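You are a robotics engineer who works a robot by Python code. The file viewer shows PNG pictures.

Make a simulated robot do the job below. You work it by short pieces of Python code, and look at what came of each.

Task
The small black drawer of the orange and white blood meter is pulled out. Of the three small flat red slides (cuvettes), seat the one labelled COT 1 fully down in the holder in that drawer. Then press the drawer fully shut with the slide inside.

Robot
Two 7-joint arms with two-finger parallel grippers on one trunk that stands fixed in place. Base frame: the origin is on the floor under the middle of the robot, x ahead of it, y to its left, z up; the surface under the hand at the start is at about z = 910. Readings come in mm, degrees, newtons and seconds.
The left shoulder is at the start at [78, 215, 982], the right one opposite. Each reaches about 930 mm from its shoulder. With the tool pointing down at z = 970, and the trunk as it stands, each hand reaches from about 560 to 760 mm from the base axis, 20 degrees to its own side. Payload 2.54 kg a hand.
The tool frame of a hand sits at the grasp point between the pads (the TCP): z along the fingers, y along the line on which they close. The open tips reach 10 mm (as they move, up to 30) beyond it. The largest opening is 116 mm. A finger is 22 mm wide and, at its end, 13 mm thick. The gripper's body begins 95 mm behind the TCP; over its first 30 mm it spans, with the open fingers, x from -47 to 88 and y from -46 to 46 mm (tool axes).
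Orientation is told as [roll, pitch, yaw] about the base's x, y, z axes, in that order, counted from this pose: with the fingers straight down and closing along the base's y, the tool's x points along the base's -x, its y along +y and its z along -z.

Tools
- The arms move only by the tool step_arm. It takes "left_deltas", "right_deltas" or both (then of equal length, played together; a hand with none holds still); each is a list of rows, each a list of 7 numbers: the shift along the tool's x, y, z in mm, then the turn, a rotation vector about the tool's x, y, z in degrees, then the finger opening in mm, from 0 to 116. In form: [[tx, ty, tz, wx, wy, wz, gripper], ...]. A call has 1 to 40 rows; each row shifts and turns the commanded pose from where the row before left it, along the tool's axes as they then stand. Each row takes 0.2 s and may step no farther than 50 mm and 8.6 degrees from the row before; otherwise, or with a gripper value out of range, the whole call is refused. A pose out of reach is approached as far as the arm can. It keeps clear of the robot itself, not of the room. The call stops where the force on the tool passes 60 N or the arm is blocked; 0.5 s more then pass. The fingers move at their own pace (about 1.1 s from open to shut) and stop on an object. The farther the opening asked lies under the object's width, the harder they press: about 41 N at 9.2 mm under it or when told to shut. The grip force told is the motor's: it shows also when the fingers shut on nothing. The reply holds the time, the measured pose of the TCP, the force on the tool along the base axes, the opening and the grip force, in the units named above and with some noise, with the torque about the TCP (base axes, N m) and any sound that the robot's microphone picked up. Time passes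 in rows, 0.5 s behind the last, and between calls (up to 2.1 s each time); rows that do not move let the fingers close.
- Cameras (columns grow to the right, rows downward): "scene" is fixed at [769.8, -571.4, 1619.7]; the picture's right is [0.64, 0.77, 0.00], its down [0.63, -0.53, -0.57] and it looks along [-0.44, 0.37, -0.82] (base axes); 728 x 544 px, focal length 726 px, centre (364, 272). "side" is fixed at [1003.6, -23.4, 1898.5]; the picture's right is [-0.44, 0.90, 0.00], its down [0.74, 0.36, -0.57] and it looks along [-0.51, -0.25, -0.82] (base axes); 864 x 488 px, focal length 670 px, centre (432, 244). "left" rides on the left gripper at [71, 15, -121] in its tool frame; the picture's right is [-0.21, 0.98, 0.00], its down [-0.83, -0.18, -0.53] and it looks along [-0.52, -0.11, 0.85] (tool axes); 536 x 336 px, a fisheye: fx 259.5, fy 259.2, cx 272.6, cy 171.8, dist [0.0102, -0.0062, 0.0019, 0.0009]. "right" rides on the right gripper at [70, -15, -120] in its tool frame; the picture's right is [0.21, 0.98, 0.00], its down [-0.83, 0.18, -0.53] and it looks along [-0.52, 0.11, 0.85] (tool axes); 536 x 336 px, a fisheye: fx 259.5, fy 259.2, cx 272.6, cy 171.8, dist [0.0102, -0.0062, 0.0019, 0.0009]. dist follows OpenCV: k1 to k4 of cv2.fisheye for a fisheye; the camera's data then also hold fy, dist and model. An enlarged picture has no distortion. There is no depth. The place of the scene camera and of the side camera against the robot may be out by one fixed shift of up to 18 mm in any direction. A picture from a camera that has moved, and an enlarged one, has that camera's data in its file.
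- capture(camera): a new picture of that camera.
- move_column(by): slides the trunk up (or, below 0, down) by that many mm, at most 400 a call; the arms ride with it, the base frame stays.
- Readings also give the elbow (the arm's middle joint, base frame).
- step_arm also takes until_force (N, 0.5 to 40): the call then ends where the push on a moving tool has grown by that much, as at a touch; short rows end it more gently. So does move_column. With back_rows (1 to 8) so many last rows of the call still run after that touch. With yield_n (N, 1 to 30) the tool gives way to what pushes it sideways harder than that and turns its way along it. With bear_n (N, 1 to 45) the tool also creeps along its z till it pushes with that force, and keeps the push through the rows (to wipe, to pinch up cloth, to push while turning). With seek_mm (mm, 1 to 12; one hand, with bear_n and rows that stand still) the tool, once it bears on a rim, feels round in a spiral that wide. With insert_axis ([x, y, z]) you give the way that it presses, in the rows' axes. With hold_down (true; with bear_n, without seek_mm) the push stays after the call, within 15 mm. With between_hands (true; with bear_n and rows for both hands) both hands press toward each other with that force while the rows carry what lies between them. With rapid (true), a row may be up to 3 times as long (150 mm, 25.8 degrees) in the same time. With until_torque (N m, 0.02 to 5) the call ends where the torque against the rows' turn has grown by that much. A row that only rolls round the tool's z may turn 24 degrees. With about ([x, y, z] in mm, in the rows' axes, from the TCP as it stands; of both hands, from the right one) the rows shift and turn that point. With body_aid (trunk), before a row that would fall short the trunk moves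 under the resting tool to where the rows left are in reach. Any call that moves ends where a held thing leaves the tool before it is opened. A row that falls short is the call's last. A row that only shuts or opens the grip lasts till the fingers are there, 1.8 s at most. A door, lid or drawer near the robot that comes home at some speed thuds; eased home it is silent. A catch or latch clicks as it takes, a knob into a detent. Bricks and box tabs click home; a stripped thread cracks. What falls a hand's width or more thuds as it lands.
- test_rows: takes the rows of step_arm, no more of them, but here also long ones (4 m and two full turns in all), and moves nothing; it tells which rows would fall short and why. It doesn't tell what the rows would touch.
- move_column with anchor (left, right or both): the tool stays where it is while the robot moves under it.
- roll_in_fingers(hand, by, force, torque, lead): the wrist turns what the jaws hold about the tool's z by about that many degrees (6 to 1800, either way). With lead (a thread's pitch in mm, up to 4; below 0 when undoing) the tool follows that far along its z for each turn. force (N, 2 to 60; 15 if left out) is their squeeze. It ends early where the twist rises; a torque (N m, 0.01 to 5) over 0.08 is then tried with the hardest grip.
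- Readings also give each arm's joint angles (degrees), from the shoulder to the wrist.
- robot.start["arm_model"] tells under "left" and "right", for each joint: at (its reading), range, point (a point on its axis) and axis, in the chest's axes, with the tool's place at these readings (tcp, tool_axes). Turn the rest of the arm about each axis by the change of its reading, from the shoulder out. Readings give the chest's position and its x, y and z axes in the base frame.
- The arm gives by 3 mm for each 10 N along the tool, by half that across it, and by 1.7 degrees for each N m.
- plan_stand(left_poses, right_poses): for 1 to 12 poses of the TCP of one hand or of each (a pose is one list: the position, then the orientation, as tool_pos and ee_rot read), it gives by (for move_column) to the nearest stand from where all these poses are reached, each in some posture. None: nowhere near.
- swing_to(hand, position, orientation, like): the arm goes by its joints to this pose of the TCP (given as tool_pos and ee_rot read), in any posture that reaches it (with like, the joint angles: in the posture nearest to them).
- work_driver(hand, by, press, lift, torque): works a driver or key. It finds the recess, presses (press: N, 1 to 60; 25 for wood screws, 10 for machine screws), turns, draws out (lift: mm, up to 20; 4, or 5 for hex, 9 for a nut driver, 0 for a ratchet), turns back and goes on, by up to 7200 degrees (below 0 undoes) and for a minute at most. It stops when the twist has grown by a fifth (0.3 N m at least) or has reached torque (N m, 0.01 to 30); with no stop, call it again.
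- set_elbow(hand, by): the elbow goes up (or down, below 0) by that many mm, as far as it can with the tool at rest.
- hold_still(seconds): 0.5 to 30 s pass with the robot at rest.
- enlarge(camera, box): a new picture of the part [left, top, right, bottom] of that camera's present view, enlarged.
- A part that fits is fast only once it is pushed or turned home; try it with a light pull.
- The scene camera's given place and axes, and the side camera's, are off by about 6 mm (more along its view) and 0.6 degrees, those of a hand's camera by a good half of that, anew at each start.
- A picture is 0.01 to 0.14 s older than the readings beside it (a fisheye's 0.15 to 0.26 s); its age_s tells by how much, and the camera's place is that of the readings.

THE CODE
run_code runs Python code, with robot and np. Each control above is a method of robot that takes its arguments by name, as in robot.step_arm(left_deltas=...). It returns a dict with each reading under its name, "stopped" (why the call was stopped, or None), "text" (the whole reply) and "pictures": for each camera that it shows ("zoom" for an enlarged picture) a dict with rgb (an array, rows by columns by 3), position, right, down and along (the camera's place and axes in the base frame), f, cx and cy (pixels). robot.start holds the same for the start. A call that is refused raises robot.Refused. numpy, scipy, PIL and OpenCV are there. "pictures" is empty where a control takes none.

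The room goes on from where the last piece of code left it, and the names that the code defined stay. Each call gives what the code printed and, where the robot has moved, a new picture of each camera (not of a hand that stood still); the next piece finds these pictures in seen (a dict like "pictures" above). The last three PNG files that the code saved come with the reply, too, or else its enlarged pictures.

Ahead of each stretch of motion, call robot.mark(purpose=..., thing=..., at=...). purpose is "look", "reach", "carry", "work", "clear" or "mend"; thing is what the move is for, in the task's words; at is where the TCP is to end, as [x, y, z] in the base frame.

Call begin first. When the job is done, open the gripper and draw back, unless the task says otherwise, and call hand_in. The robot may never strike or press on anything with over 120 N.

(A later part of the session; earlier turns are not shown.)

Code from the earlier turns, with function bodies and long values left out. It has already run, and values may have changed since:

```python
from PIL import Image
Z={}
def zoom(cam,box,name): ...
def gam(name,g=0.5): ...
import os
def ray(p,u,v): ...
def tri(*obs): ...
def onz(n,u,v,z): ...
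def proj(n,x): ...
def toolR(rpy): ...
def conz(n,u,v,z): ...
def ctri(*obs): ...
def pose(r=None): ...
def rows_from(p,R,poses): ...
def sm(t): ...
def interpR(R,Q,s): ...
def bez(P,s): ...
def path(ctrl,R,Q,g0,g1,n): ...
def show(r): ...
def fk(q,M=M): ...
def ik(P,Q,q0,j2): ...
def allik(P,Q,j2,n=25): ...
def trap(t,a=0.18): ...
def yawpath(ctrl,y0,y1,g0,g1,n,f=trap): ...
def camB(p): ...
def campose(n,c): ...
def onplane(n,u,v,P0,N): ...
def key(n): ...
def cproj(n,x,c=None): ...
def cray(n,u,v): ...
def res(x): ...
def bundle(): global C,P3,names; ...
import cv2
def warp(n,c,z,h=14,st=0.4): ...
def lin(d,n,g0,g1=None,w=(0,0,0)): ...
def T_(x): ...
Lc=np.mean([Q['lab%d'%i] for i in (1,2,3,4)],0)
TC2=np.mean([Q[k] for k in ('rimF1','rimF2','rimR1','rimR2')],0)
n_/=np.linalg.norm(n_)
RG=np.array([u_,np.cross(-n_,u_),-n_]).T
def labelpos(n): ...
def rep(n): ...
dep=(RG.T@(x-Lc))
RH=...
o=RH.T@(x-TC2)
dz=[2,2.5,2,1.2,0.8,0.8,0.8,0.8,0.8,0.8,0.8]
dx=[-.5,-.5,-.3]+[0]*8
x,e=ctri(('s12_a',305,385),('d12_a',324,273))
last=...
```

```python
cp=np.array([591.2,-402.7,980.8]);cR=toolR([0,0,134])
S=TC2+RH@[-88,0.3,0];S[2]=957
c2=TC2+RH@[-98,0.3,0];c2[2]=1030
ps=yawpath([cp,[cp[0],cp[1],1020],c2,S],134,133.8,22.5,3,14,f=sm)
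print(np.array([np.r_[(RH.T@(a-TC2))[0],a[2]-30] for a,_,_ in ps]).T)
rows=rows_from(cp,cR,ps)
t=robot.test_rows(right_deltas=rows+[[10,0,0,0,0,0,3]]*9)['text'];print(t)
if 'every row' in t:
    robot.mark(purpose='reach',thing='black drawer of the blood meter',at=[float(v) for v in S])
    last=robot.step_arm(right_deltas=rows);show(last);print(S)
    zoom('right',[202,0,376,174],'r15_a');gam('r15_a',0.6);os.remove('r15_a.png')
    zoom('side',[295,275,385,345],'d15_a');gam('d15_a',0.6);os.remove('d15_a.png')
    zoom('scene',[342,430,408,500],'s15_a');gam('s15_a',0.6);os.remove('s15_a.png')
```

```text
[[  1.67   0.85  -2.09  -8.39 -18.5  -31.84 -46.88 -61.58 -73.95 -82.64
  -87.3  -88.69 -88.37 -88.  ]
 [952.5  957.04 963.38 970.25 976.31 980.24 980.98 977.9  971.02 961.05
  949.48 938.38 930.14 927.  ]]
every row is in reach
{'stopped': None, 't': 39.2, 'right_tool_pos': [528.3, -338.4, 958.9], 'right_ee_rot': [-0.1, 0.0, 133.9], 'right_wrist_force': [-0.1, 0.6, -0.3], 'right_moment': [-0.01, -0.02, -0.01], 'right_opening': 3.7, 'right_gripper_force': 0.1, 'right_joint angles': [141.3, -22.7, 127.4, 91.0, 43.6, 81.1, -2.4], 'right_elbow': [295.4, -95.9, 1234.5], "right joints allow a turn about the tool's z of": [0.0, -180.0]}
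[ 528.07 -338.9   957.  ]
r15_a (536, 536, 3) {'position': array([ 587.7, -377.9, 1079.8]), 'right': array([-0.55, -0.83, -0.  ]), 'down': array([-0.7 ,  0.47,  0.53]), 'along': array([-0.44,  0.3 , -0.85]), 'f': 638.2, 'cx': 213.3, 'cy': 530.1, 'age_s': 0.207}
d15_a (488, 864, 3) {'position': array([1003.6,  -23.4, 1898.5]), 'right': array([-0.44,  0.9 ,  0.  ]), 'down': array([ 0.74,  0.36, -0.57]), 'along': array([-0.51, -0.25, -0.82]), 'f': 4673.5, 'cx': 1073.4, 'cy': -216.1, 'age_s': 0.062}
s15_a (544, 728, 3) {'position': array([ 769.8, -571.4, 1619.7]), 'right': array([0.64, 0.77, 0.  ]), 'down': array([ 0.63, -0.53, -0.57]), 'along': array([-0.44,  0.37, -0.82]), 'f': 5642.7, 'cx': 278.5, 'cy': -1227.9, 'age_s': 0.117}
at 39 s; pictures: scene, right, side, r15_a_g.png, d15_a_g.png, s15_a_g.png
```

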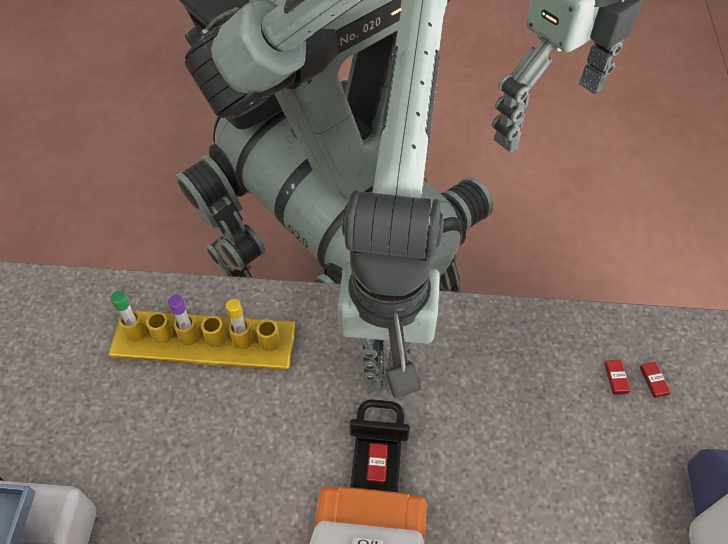

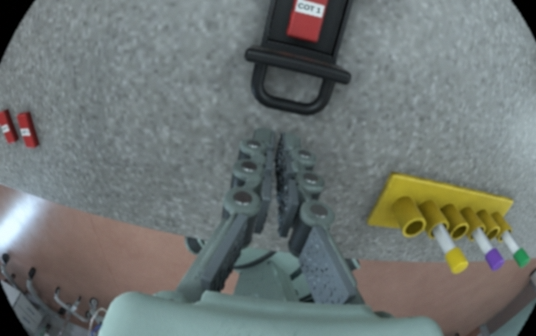

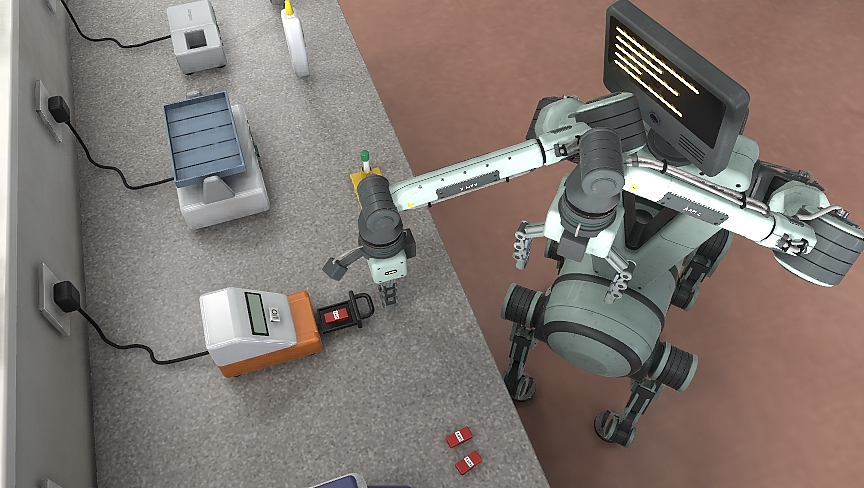

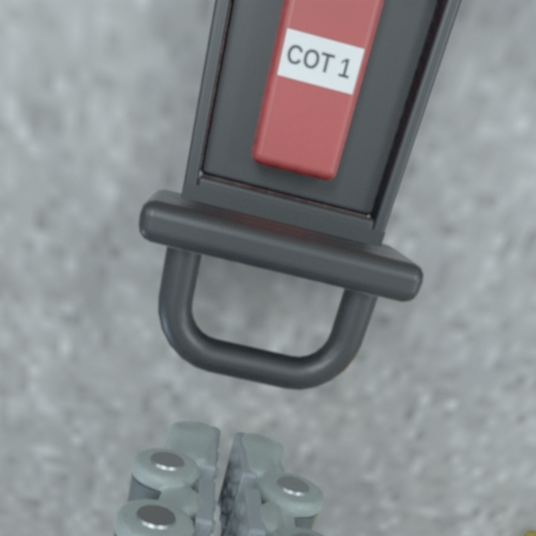

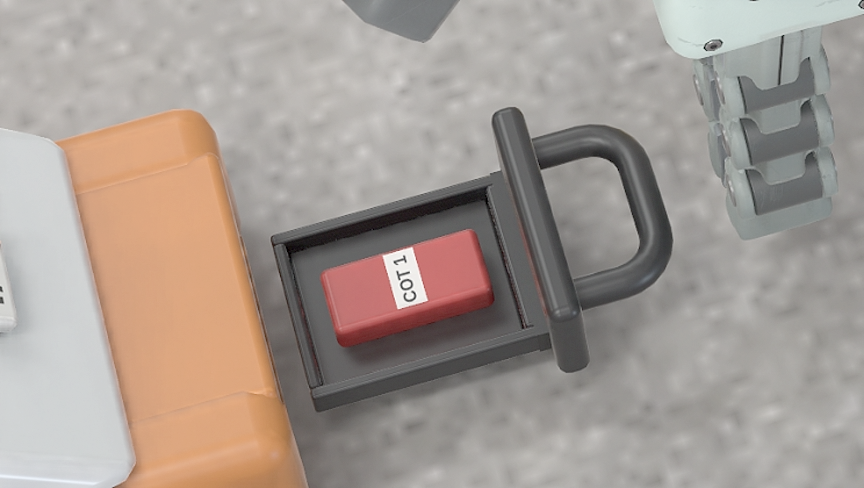

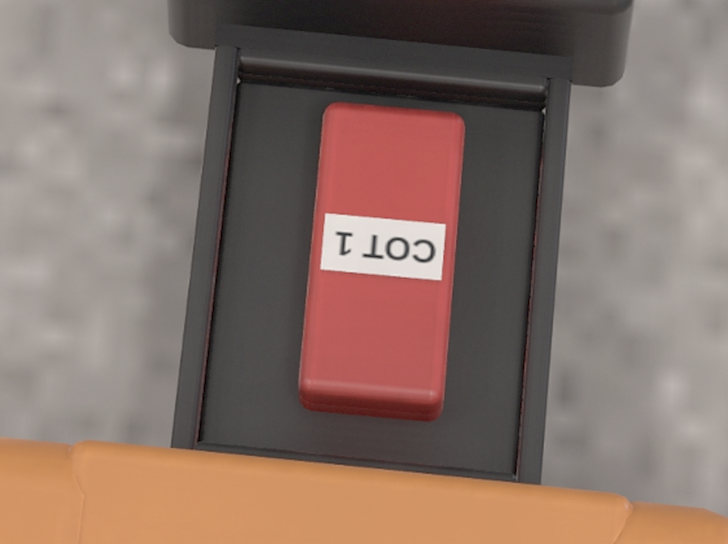

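```python
E=TC2+RH@[-10,0,0];E[2]=956
robot.mark(purpose='work',thing='black drawer of the blood meter',at=[float(v) for v in E])
rows=[[3,0.3,0.7,0,0,0,3],[4,0.3,0.7,0,0,0,3]]+[[4,0,0,0,0,0,3]]*7
last=robot.step_arm(right_deltas=rows,until_force=7);print(last['text'])
zoom('side',[285,275,385,350],'d16_a');gam('d16_a',0.6);os.remove('d16_a.png')
zoom('side',[185,270,385,390],'d16_m')
```

```text
t: 41.4
left_tool_pos: [476.4, -75.7, 1116.0]
left_ee_rot: [-0.1, -0.1, 0.0]
left_wrist_force: [-0.6, -0.8, 0.5]
left_moment: [0.01, 0.01, 0.0]
left_opening: 116.1
left_gripper_force: 0.0
left_joint angles: [128.6, 1.4, -82.3, 60.6, 122.1, -114.2, 69.0]
left_elbow: [351.0, 203.2, 1202.4]
right_tool_pos: [550.7, -362.8, 956.6]
right_ee_rot: [-0.1, 0.0, 133.9]
right_wrist_force: [-0.1, 0.0, 0.6]
right_moment: [0.0, 0.03, -0.01]
right_opening: 3.7
right_gripper_force: 0.1
right_joint angles: [137.9, -18.1, 126.3, 84.6, 43.3, 81.7, -1.8]
right_elbow: [314.3, -119.1, 1223.5]
right joints allow a turn about the tool's z of: [70.0, -180.0]
trunk travel left (down, up): [-218.0, 71.0]
chest position: [48.2, -0.1, 982.4]
chest axes: [[1.0, 0.0, 0.0], [0.0, 1.0, 0.0], [0.0, 0.0, 1.0]]
d16_a (488, 864, 3) {'position': array([1003.6,  -23.4, 1898.5]), 'right': array([-0.44,  0.9 ,  0.  ]), 'down': array([ 0.74,  0.36, -0.57]), 'along': array([-0.51, -0.25, -0.82]), 'f': 4362.0, 'cx': 1063.1, 'cy': -201.7, 'age_s': 0.068}
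d16_m (488, 864, 3) {'position': array([1003.6,  -23.4, 1898.5]), 'right': array([-0.44,  0.9 ,  0.  ]), 'down': array([ 0.74,  0.36, -0.57]), 'along': array([-0.51, -0.25, -0.82]), 'f': 2726.2, 'cx': 1029.8, 'cy': -105.7, 'age_s': 0.068}
at 41 s; pictures: scene, right, side, d16_a_g.png, d16_m.png
```

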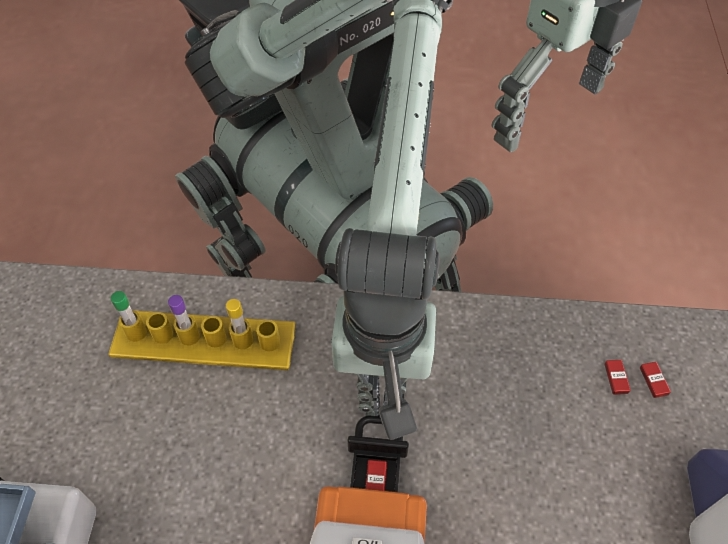

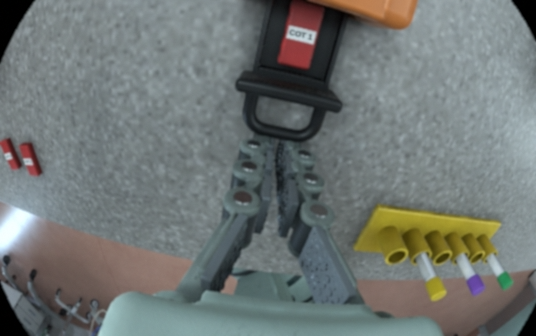

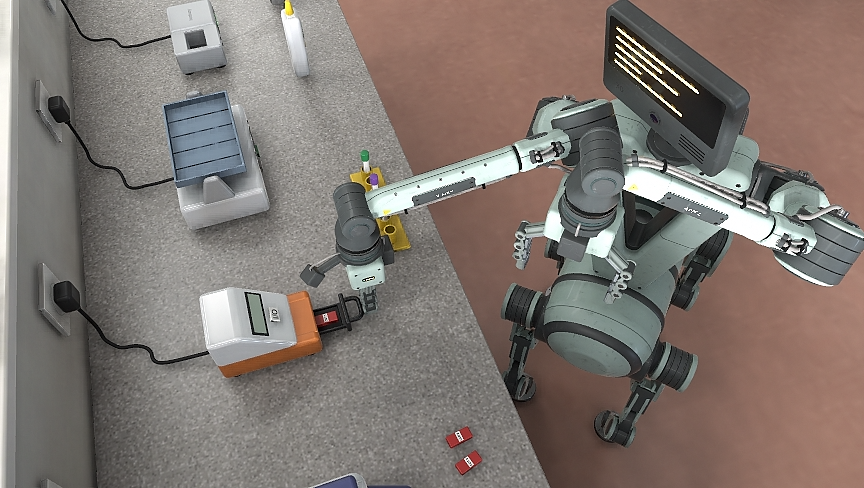

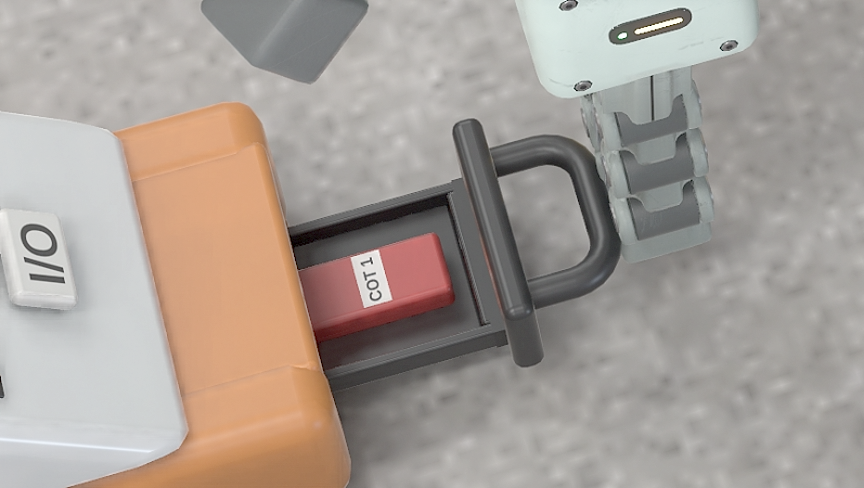

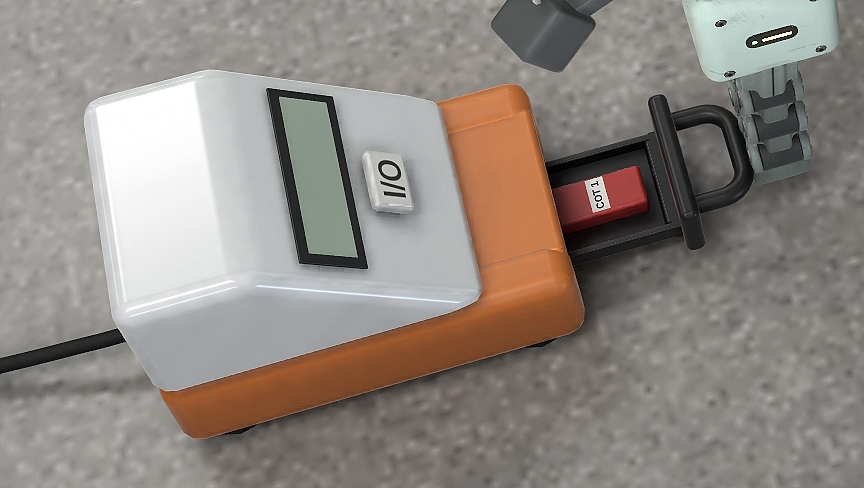

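```python
rows=[[4.5,0,0,0,0,0,3]]*8+[[3,0,0,0,0,0,3],[2,0,0,0,0,0,3]]+[[1.4,0,0,0,0,0,3]]*10
last=robot.step_arm(right_deltas=rows,until_force=4);print(last['text'])
print(RH.T@(pose()[0]-TC2))
zoom('side',[275,280,365,350],'d17_a');gam('d17_a',0.6);os.remove('d17_a.png')
zoom('side',[185,270,385,390],'d17_m')
zoom('right',[202,20,376,194],'r17_a');gam('r17_a',0.6);os.remove('r17_a.png')
```

```text
t: 45.7
left_tool_pos: [476.3, -75.7, 1116.0]
left_ee_rot: [-0.1, -0.1, 0.0]
left_wrist_force: [0.5, -0.2, 0.7]
left_moment: [0.02, 0.01, -0.02]
left_opening: 116.1
left_gripper_force: 0.1
left_joint angles: [128.6, 1.3, -82.2, 60.4, 122.1, -114.3, 69.0]
left_elbow: [349.6, 202.0, 1204.3]
right_tool_pos: [588.9, -405.1, 956.9]
right_ee_rot: [-0.1, -0.1, 134.0]
right_wrist_force: [-2.5, 1.5, 0.3]
right_moment: [0.06, 0.05, 0.04]
right_opening: 3.7
right_gripper_force: 0.0
right_joint angles: [133.0, -9.6, 125.5, 71.3, 41.7, 84.3, 0.8]
right_elbow: [341.6, -172.7, 1211.6]
right joints allow a turn about the tool's z of: [180.0, -180.0]
trunk travel left (down, up): [-218.0, 71.0]
chest position: [47.2, -0.7, 980.9]
chest axes: [[1.0, 0.0, 0.0001], [0.0, 1.0, -0.0001], [-0.0001, 0.0001, 1.0]]
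heard: click
[  1.88   2.22 -26.53]
d17_a (488, 864, 3) {'position': array([1003.6,  -23.4, 1898.5]), 'right': array([-0.44,  0.9 ,  0.  ]), 'down': array([ 0.74,  0.36, -0.57]), 'along': array([-0.51, -0.25, -0.82]), 'f': 4673.5, 'cx': 1212.8, 'cy': -251.0, 'age_s': 0.113}
d17_m (488, 864, 3) {'position': array([1003.6,  -23.4, 1898.5]), 'right': array([-0.44,  0.9 ,  0.  ]), 'down': array([ 0.74,  0.36, -0.57]), 'along': array([-0.51, -0.25, -0.82]), 'f': 2726.2, 'cx': 1029.8, 'cy': -105.7, 'age_s': 0.113}
r17_a (536, 536, 3) {'position': array([ 647.8, -443.7, 1077.2]), 'right': array([-0.55, -0.83, -0.  ]), 'down': array([-0.71,  0.47,  0.53]), 'along': array([-0.44,  0.3 , -0.85]), 'f': 674.0, 'cx': 213.0, 'cy': 474.8, 'age_s': 0.192}
at 46 s; pictures: scene, right, side, d17_a_g.png, d17_m.png, r17_a_g.png
```

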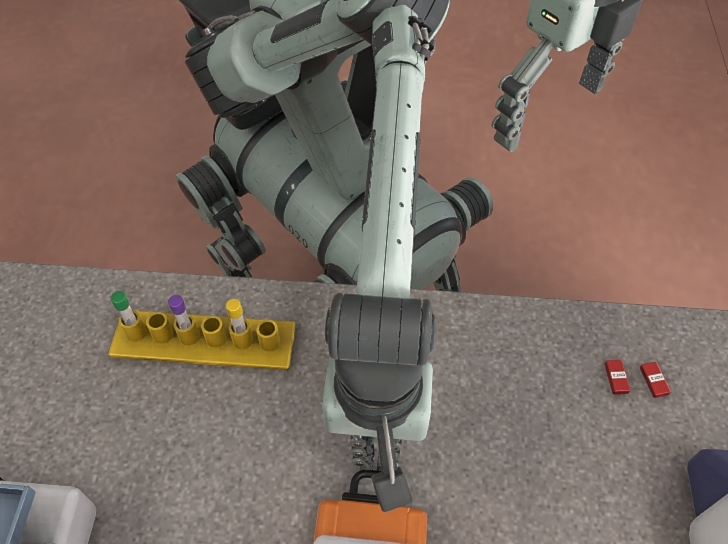

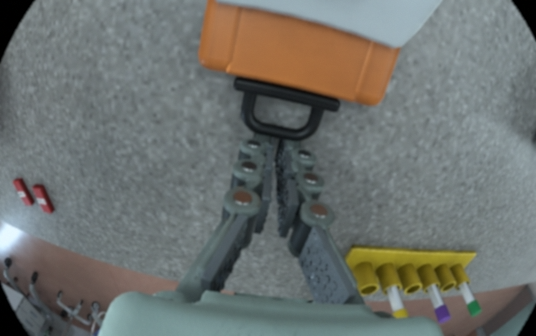

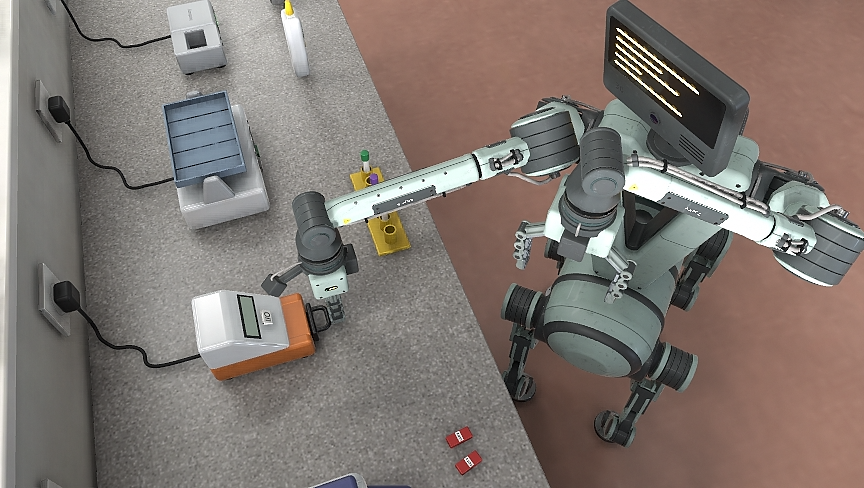

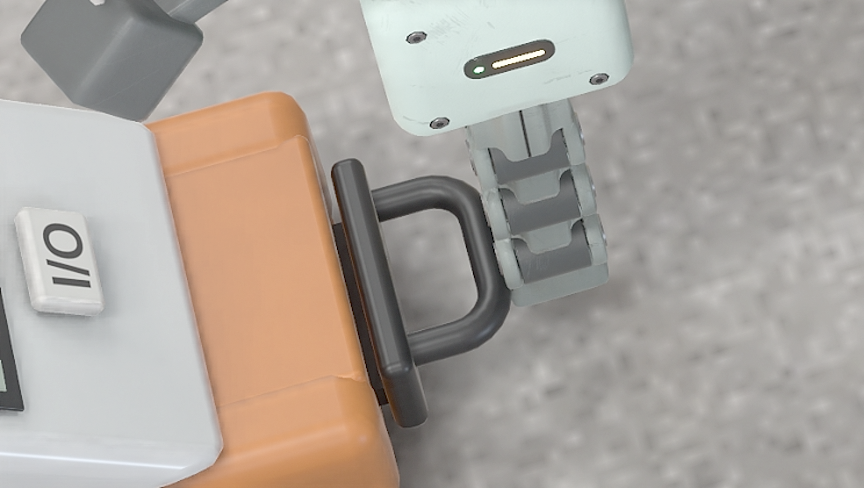

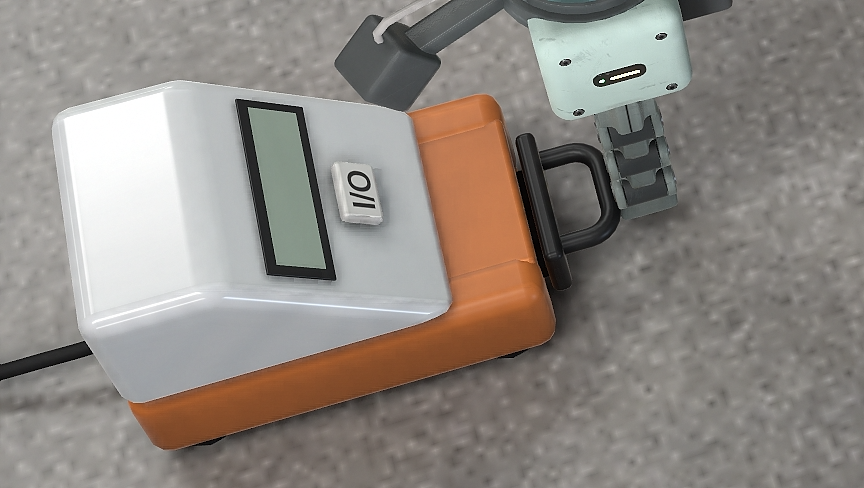

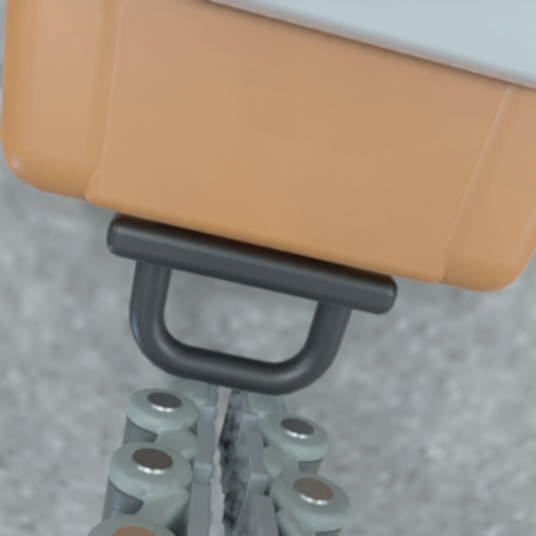

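```python
def A(n,u,v,z): return RH.T@(conz(n,u,v,z)-TC2)
print('before: plate',A('d15_a',506,114,947.7),A('d15_a',566,311,947.7),'face',A('d15_a',216,156,954),A('d15_a',273,396,954))
print('now: plate',A('d17_a',346,165,947.7),A('d17_a',399,367,947.7),'face',A('d17_a',306,139,954),A('d17_a',362,380,954))
zoom('left',[55,170,130,250],'l18_a');gam('l18_a',0.55);os.remove('l18_a.png')
zoom('side',[290,295,340,348],'d18_a');gam('d18_a',0.45);os.remove('d18_a.png')
zoom('scene',[325,460,425,530],'s18_a');gam('s18_a',0.5);os.remove('s18_a.png')
```

```text
before: plate [-32.7   27.67 -17.33] [-32.97 -27.9  -17.33] face [ 35.11  33.61 -23.63] [ 36.06 -32.03 -23.63]
now: plate [ 39.81  26.5  -17.33] [ 39.39 -29.13 -17.33] face [ 47.11  32.41 -23.63] [ 47.94 -33.21 -23.63]
l18_a (536, 536, 3) {'position': array([ 404.7,  -59.8, 1238.4]), 'right': array([ 0.21,  0.98, -0.  ]), 'down': array([ 0.83, -0.18,  0.53]), 'along': array([ 0.52, -0.12, -0.85]), 'f': 988.7, 'cx': 1139.6, 'cy': 67.3, 'age_s': 0.178}
d18_a (488, 864, 3) {'position': array([1003.6,  -23.4, 1898.5]), 'right': array([-0.44,  0.9 ,  0.  ]), 'down': array([ 0.74,  0.36, -0.57]), 'along': array([-0.51, -0.25, -0.82]), 'f': 6172.6, 'cx': 1509.3, 'cy': -469.6, 'age_s': 0.113}
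s18_a (544, 728, 3) {'position': array([ 769.8, -571.4, 1619.7]), 'right': array([0.64, 0.77, 0.  ]), 'down': array([ 0.63, -0.53, -0.57]), 'along': array([-0.44,  0.37, -0.82]), 'f': 5285.9, 'cx': 283.9, 'cy': -1351.4, 'age_s': 0.103}
at 46 s; pictures: l18_a_g.png, d18_a_g.png, s18_a_g.png
```

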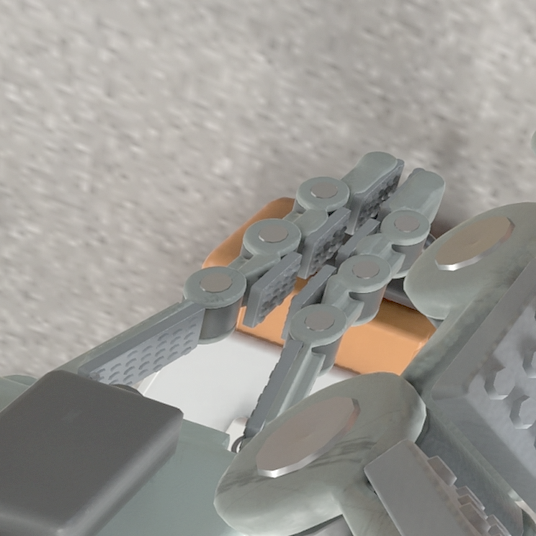

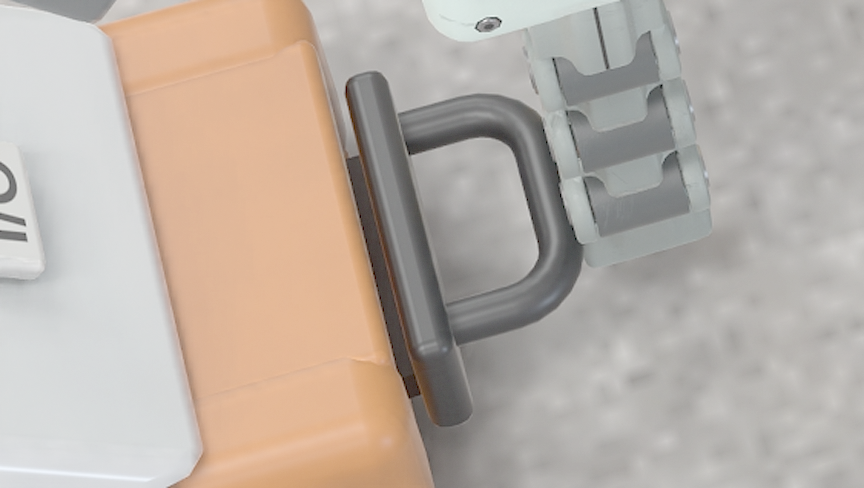

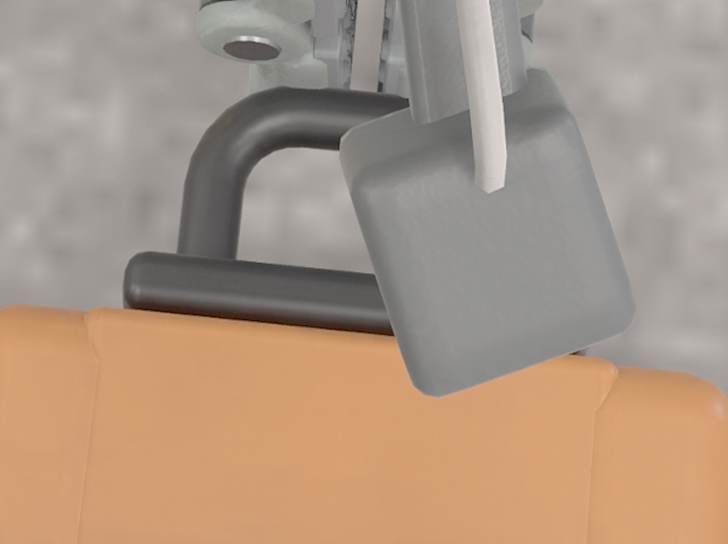

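```python
cp,cR=pose();cR=toolR([0,0,134])
F=cp+RH@[-55,0,-95]
N=11
ps=[(bez([cp,cp+RH@[-38,0,0],F],sm(i/N)),cR,3 if i<3 else min(116,3+(i-2)*16)) for i in range(1,N+1)]
rows=rows_from(cp,cR,ps)
t=robot.test_rows(right_deltas=rows)['text'];print(t)
if 'every row' in t:
    robot.mark(purpose='clear',thing='black drawer of the blood meter',at=[float(v) for v in F])
    last=robot.step_arm(right_deltas=rows);print(last['text'])
    zoom('side',[275,280,365,350],'d19_a');gam('d19_a',0.6);os.remove('d19_a.png')
    zoom('right',[222,40,346,164],'r19_a');gam('r19_a',0.55);os.remove('r19_a.png')
    zoom('left',[55,170,130,250],'l19_a');gam('l19_a',0.55);os.remove('l19_a.png')
    for nm,sl in (('plate',np.s_[150:260,325:440]),('meter',np.s_[180:340,0:130])):
        a=Z['d17_a']['rgb'][sl].mean(2).astype(np.float32);b=Z['d19_a']['rgb'][sl].mean(2).astype(np.float32)
        W=np.eye(2,3,dtype=np.float32);cc,W=cv2.findTransformECC(a,b,W,cv2.MOTION_TRANSLATION);print(nm,cc,W[:,2]*0.235,'mm')
```

```text
every row is in reach
t: 48.4
left_tool_pos: [476.3, -75.8, 1116.0]
left_ee_rot: [-0.1, -0.1, 0.0]
left_wrist_force: [0.7, -0.4, -1.7]
left_moment: [-0.01, 0.0, 0.03]
left_opening: 116.1
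left_gripper_force: 0.0
left_joint angles: [128.7, 1.3, -82.2, 60.4, 122.1, -114.3, 69.0]
left_elbow: [349.6, 202.0, 1204.3]
right_tool_pos: [552.1, -364.8, 1050.3]
right_ee_rot: [-0.2, 0.0, 133.9]
right_wrist_force: [-0.5, 0.1, -0.2]
right_moment: [0.03, 0.02, 0.04]
right_opening: 115.4
right_gripper_force: 0.1
right_joint angles: [142.0, -15.0, 123.3, 71.9, 39.1, 94.3, 2.6]
right_elbow: [296.9, -140.5, 1242.3]
right joints allow a turn about the tool's z of: [180.0, -180.0]
trunk travel left (down, up): [-218.0, 71.0]
chest position: [47.3, -0.8, 980.6]
chest axes: [[1.0, 0.0, 0.0001], [0.0, 1.0, 0.0], [-0.0001, 0.0, 1.0]]
d19_a (488, 864, 3) {'position': array([1003.6,  -23.4, 1898.5]), 'right': array([-0.44,  0.9 ,  0.  ]), 'down': array([ 0.74,  0.36, -0.57]), 'along': array([-0.51, -0.25, -0.82]), 'f': 4673.5, 'cx': 1212.8, 'cy': -251.0, 'age_s': 0.104}
r19_a (536, 536, 3) {'position': array([ 610.7, -403.3, 1170.7]), 'right': array([-0.55, -0.83, -0.  ]), 'down': array([-0.71,  0.47,  0.53]), 'along': array([-0.44,  0.3 , -0.85]), 'f': 987.9, 'cx': 217.1, 'cy': 565.7, 'age_s': 0.216}
l19_a (536, 536, 3) {'position': array([ 404.7,  -59.9, 1238.4]), 'right': array([ 0.21,  0.98, -0.  ]), 'down': array([ 0.83, -0.18,  0.53]), 'along': array([ 0.52, -0.12, -0.85]), 'f': 988.7, 'cx': 1139.6, 'cy': 67.3, 'age_s': 0.169}
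plate 0.9933202671617622 [-0.82  0.3 ] mm
meter 0.9946252893090703 [-0.84  0.37] mm
at 48 s; pictures: scene, right, side, d19_a_g.png, r19_a_g.png, l19_a_g.png
```

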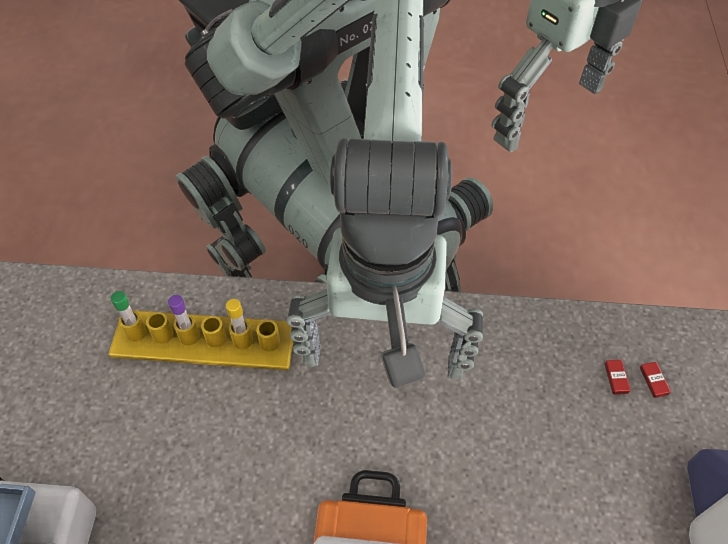

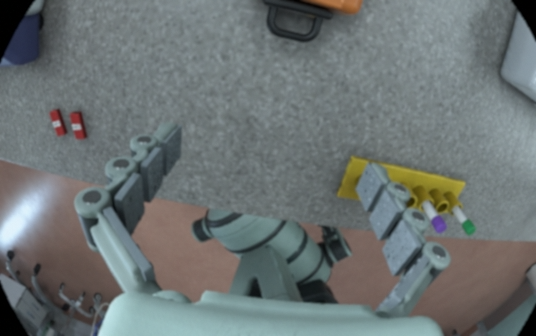

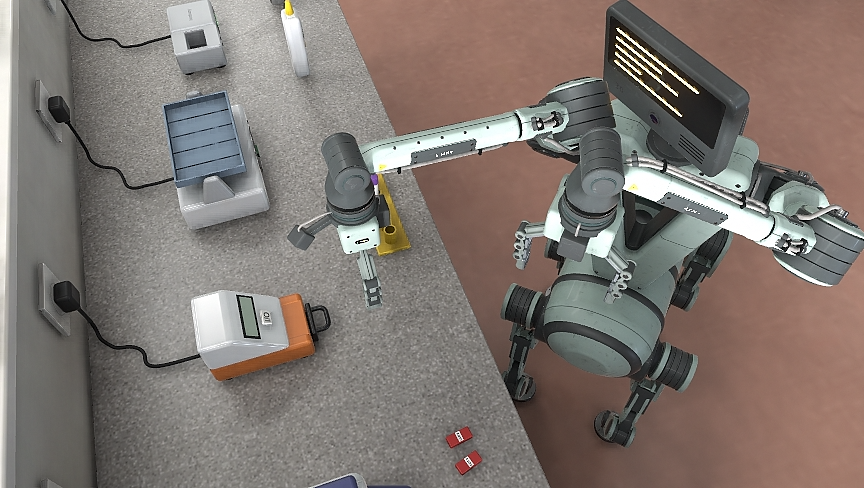

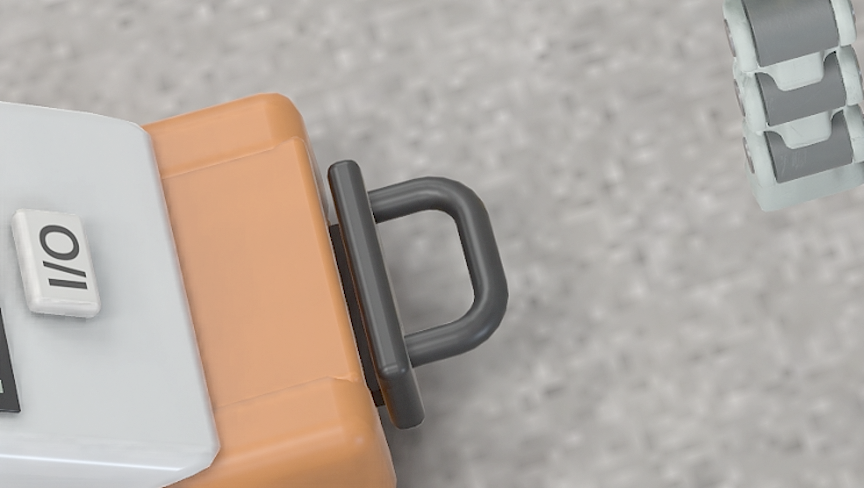

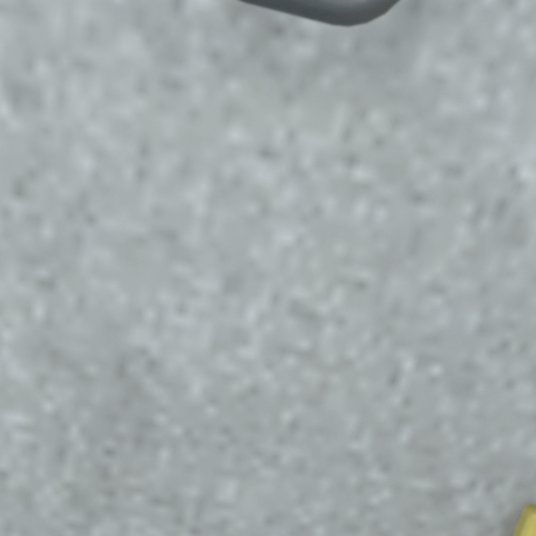

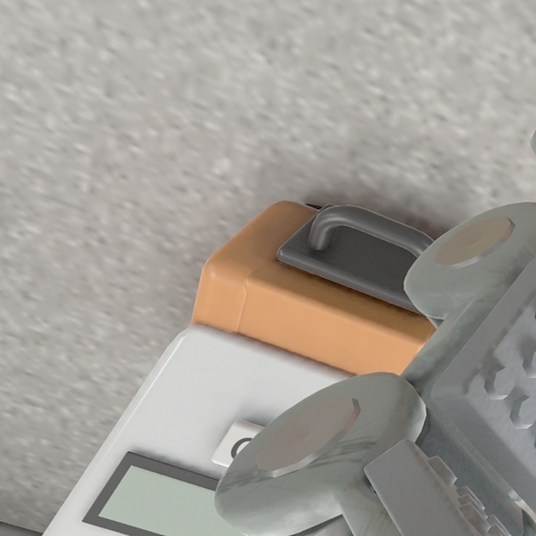

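```python
zoom('side',[296,318,326,346],'d20_a');gam('d20_a',0.4);os.remove('d20_a.png')
zoom('right',[250,0,350,60],'r20_a');gam('r20_a',0.5);os.remove('r20_a.png')
for nm,l in (('stem front',[('s15_a',220,25)]),('stem rear',[('s15_a',217,45)])):
    print(nm,A(*l[0],930.5))
print('stem side view',A('d8_a',640,319,930.5),A('d8_a',556,55,930.5))
a=robot.start['pictures']['side']['rgb'].astype(int);b=robot.capture(camera='side')['pictures']['side']['rgb'].astype(int)
Image.fromarray(np.clip(np.abs(a-b)*2,0,255).astype(np.uint8)).save('diff.png')
```

```text
d20_a (488, 864, 3) {'position': array([1003.6,  -23.4, 1898.5]), 'right': array([-0.44,  0.9 ,  0.  ]), 'down': array([ 0.74,  0.36, -0.57]), 'along': array([-0.51, -0.25, -0.82]), 'f': 10726.2, 'cx': 2368.0, 'cy': -1164.0, 'age_s': 0.104}
r20_a (536, 536, 3) {'position': array([ 610.7, -403.3, 1170.7]), 'right': array([-0.55, -0.83, -0.  ]), 'down': array([-0.71,  0.47,  0.53]), 'along': array([-0.44,  0.3 , -0.85]), 'f': 1152.3, 'cx': 117.7, 'cy': 997.7, 'age_s': 0.216}
stem front [-28.58  22.66  -0.13]
stem rear [-25.84  22.76  -0.13]
stem side view [-27.04 -23.04  -0.13] [-26.15  23.19  -0.13]
at 48 s; pictures: d20_a_g.png, r20_a_g.png, diff.png
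```

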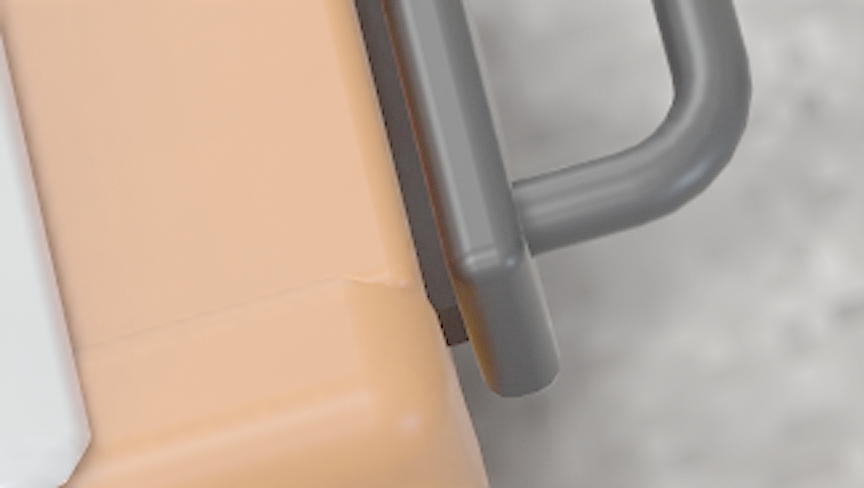

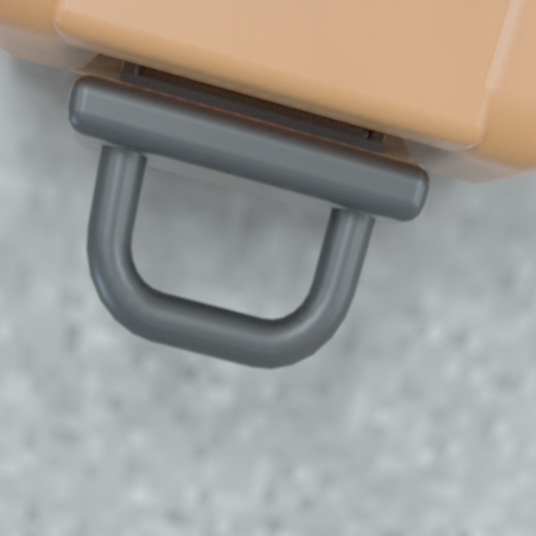

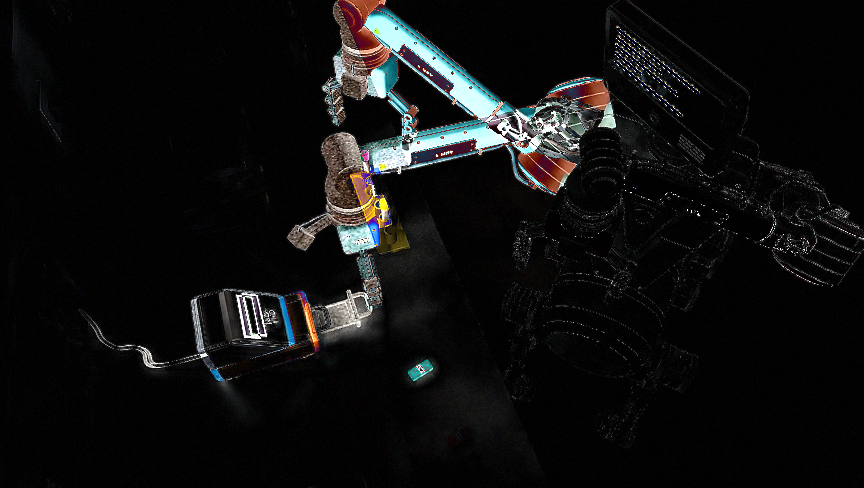

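Request:
hand_in()

```text
Handed in.
```

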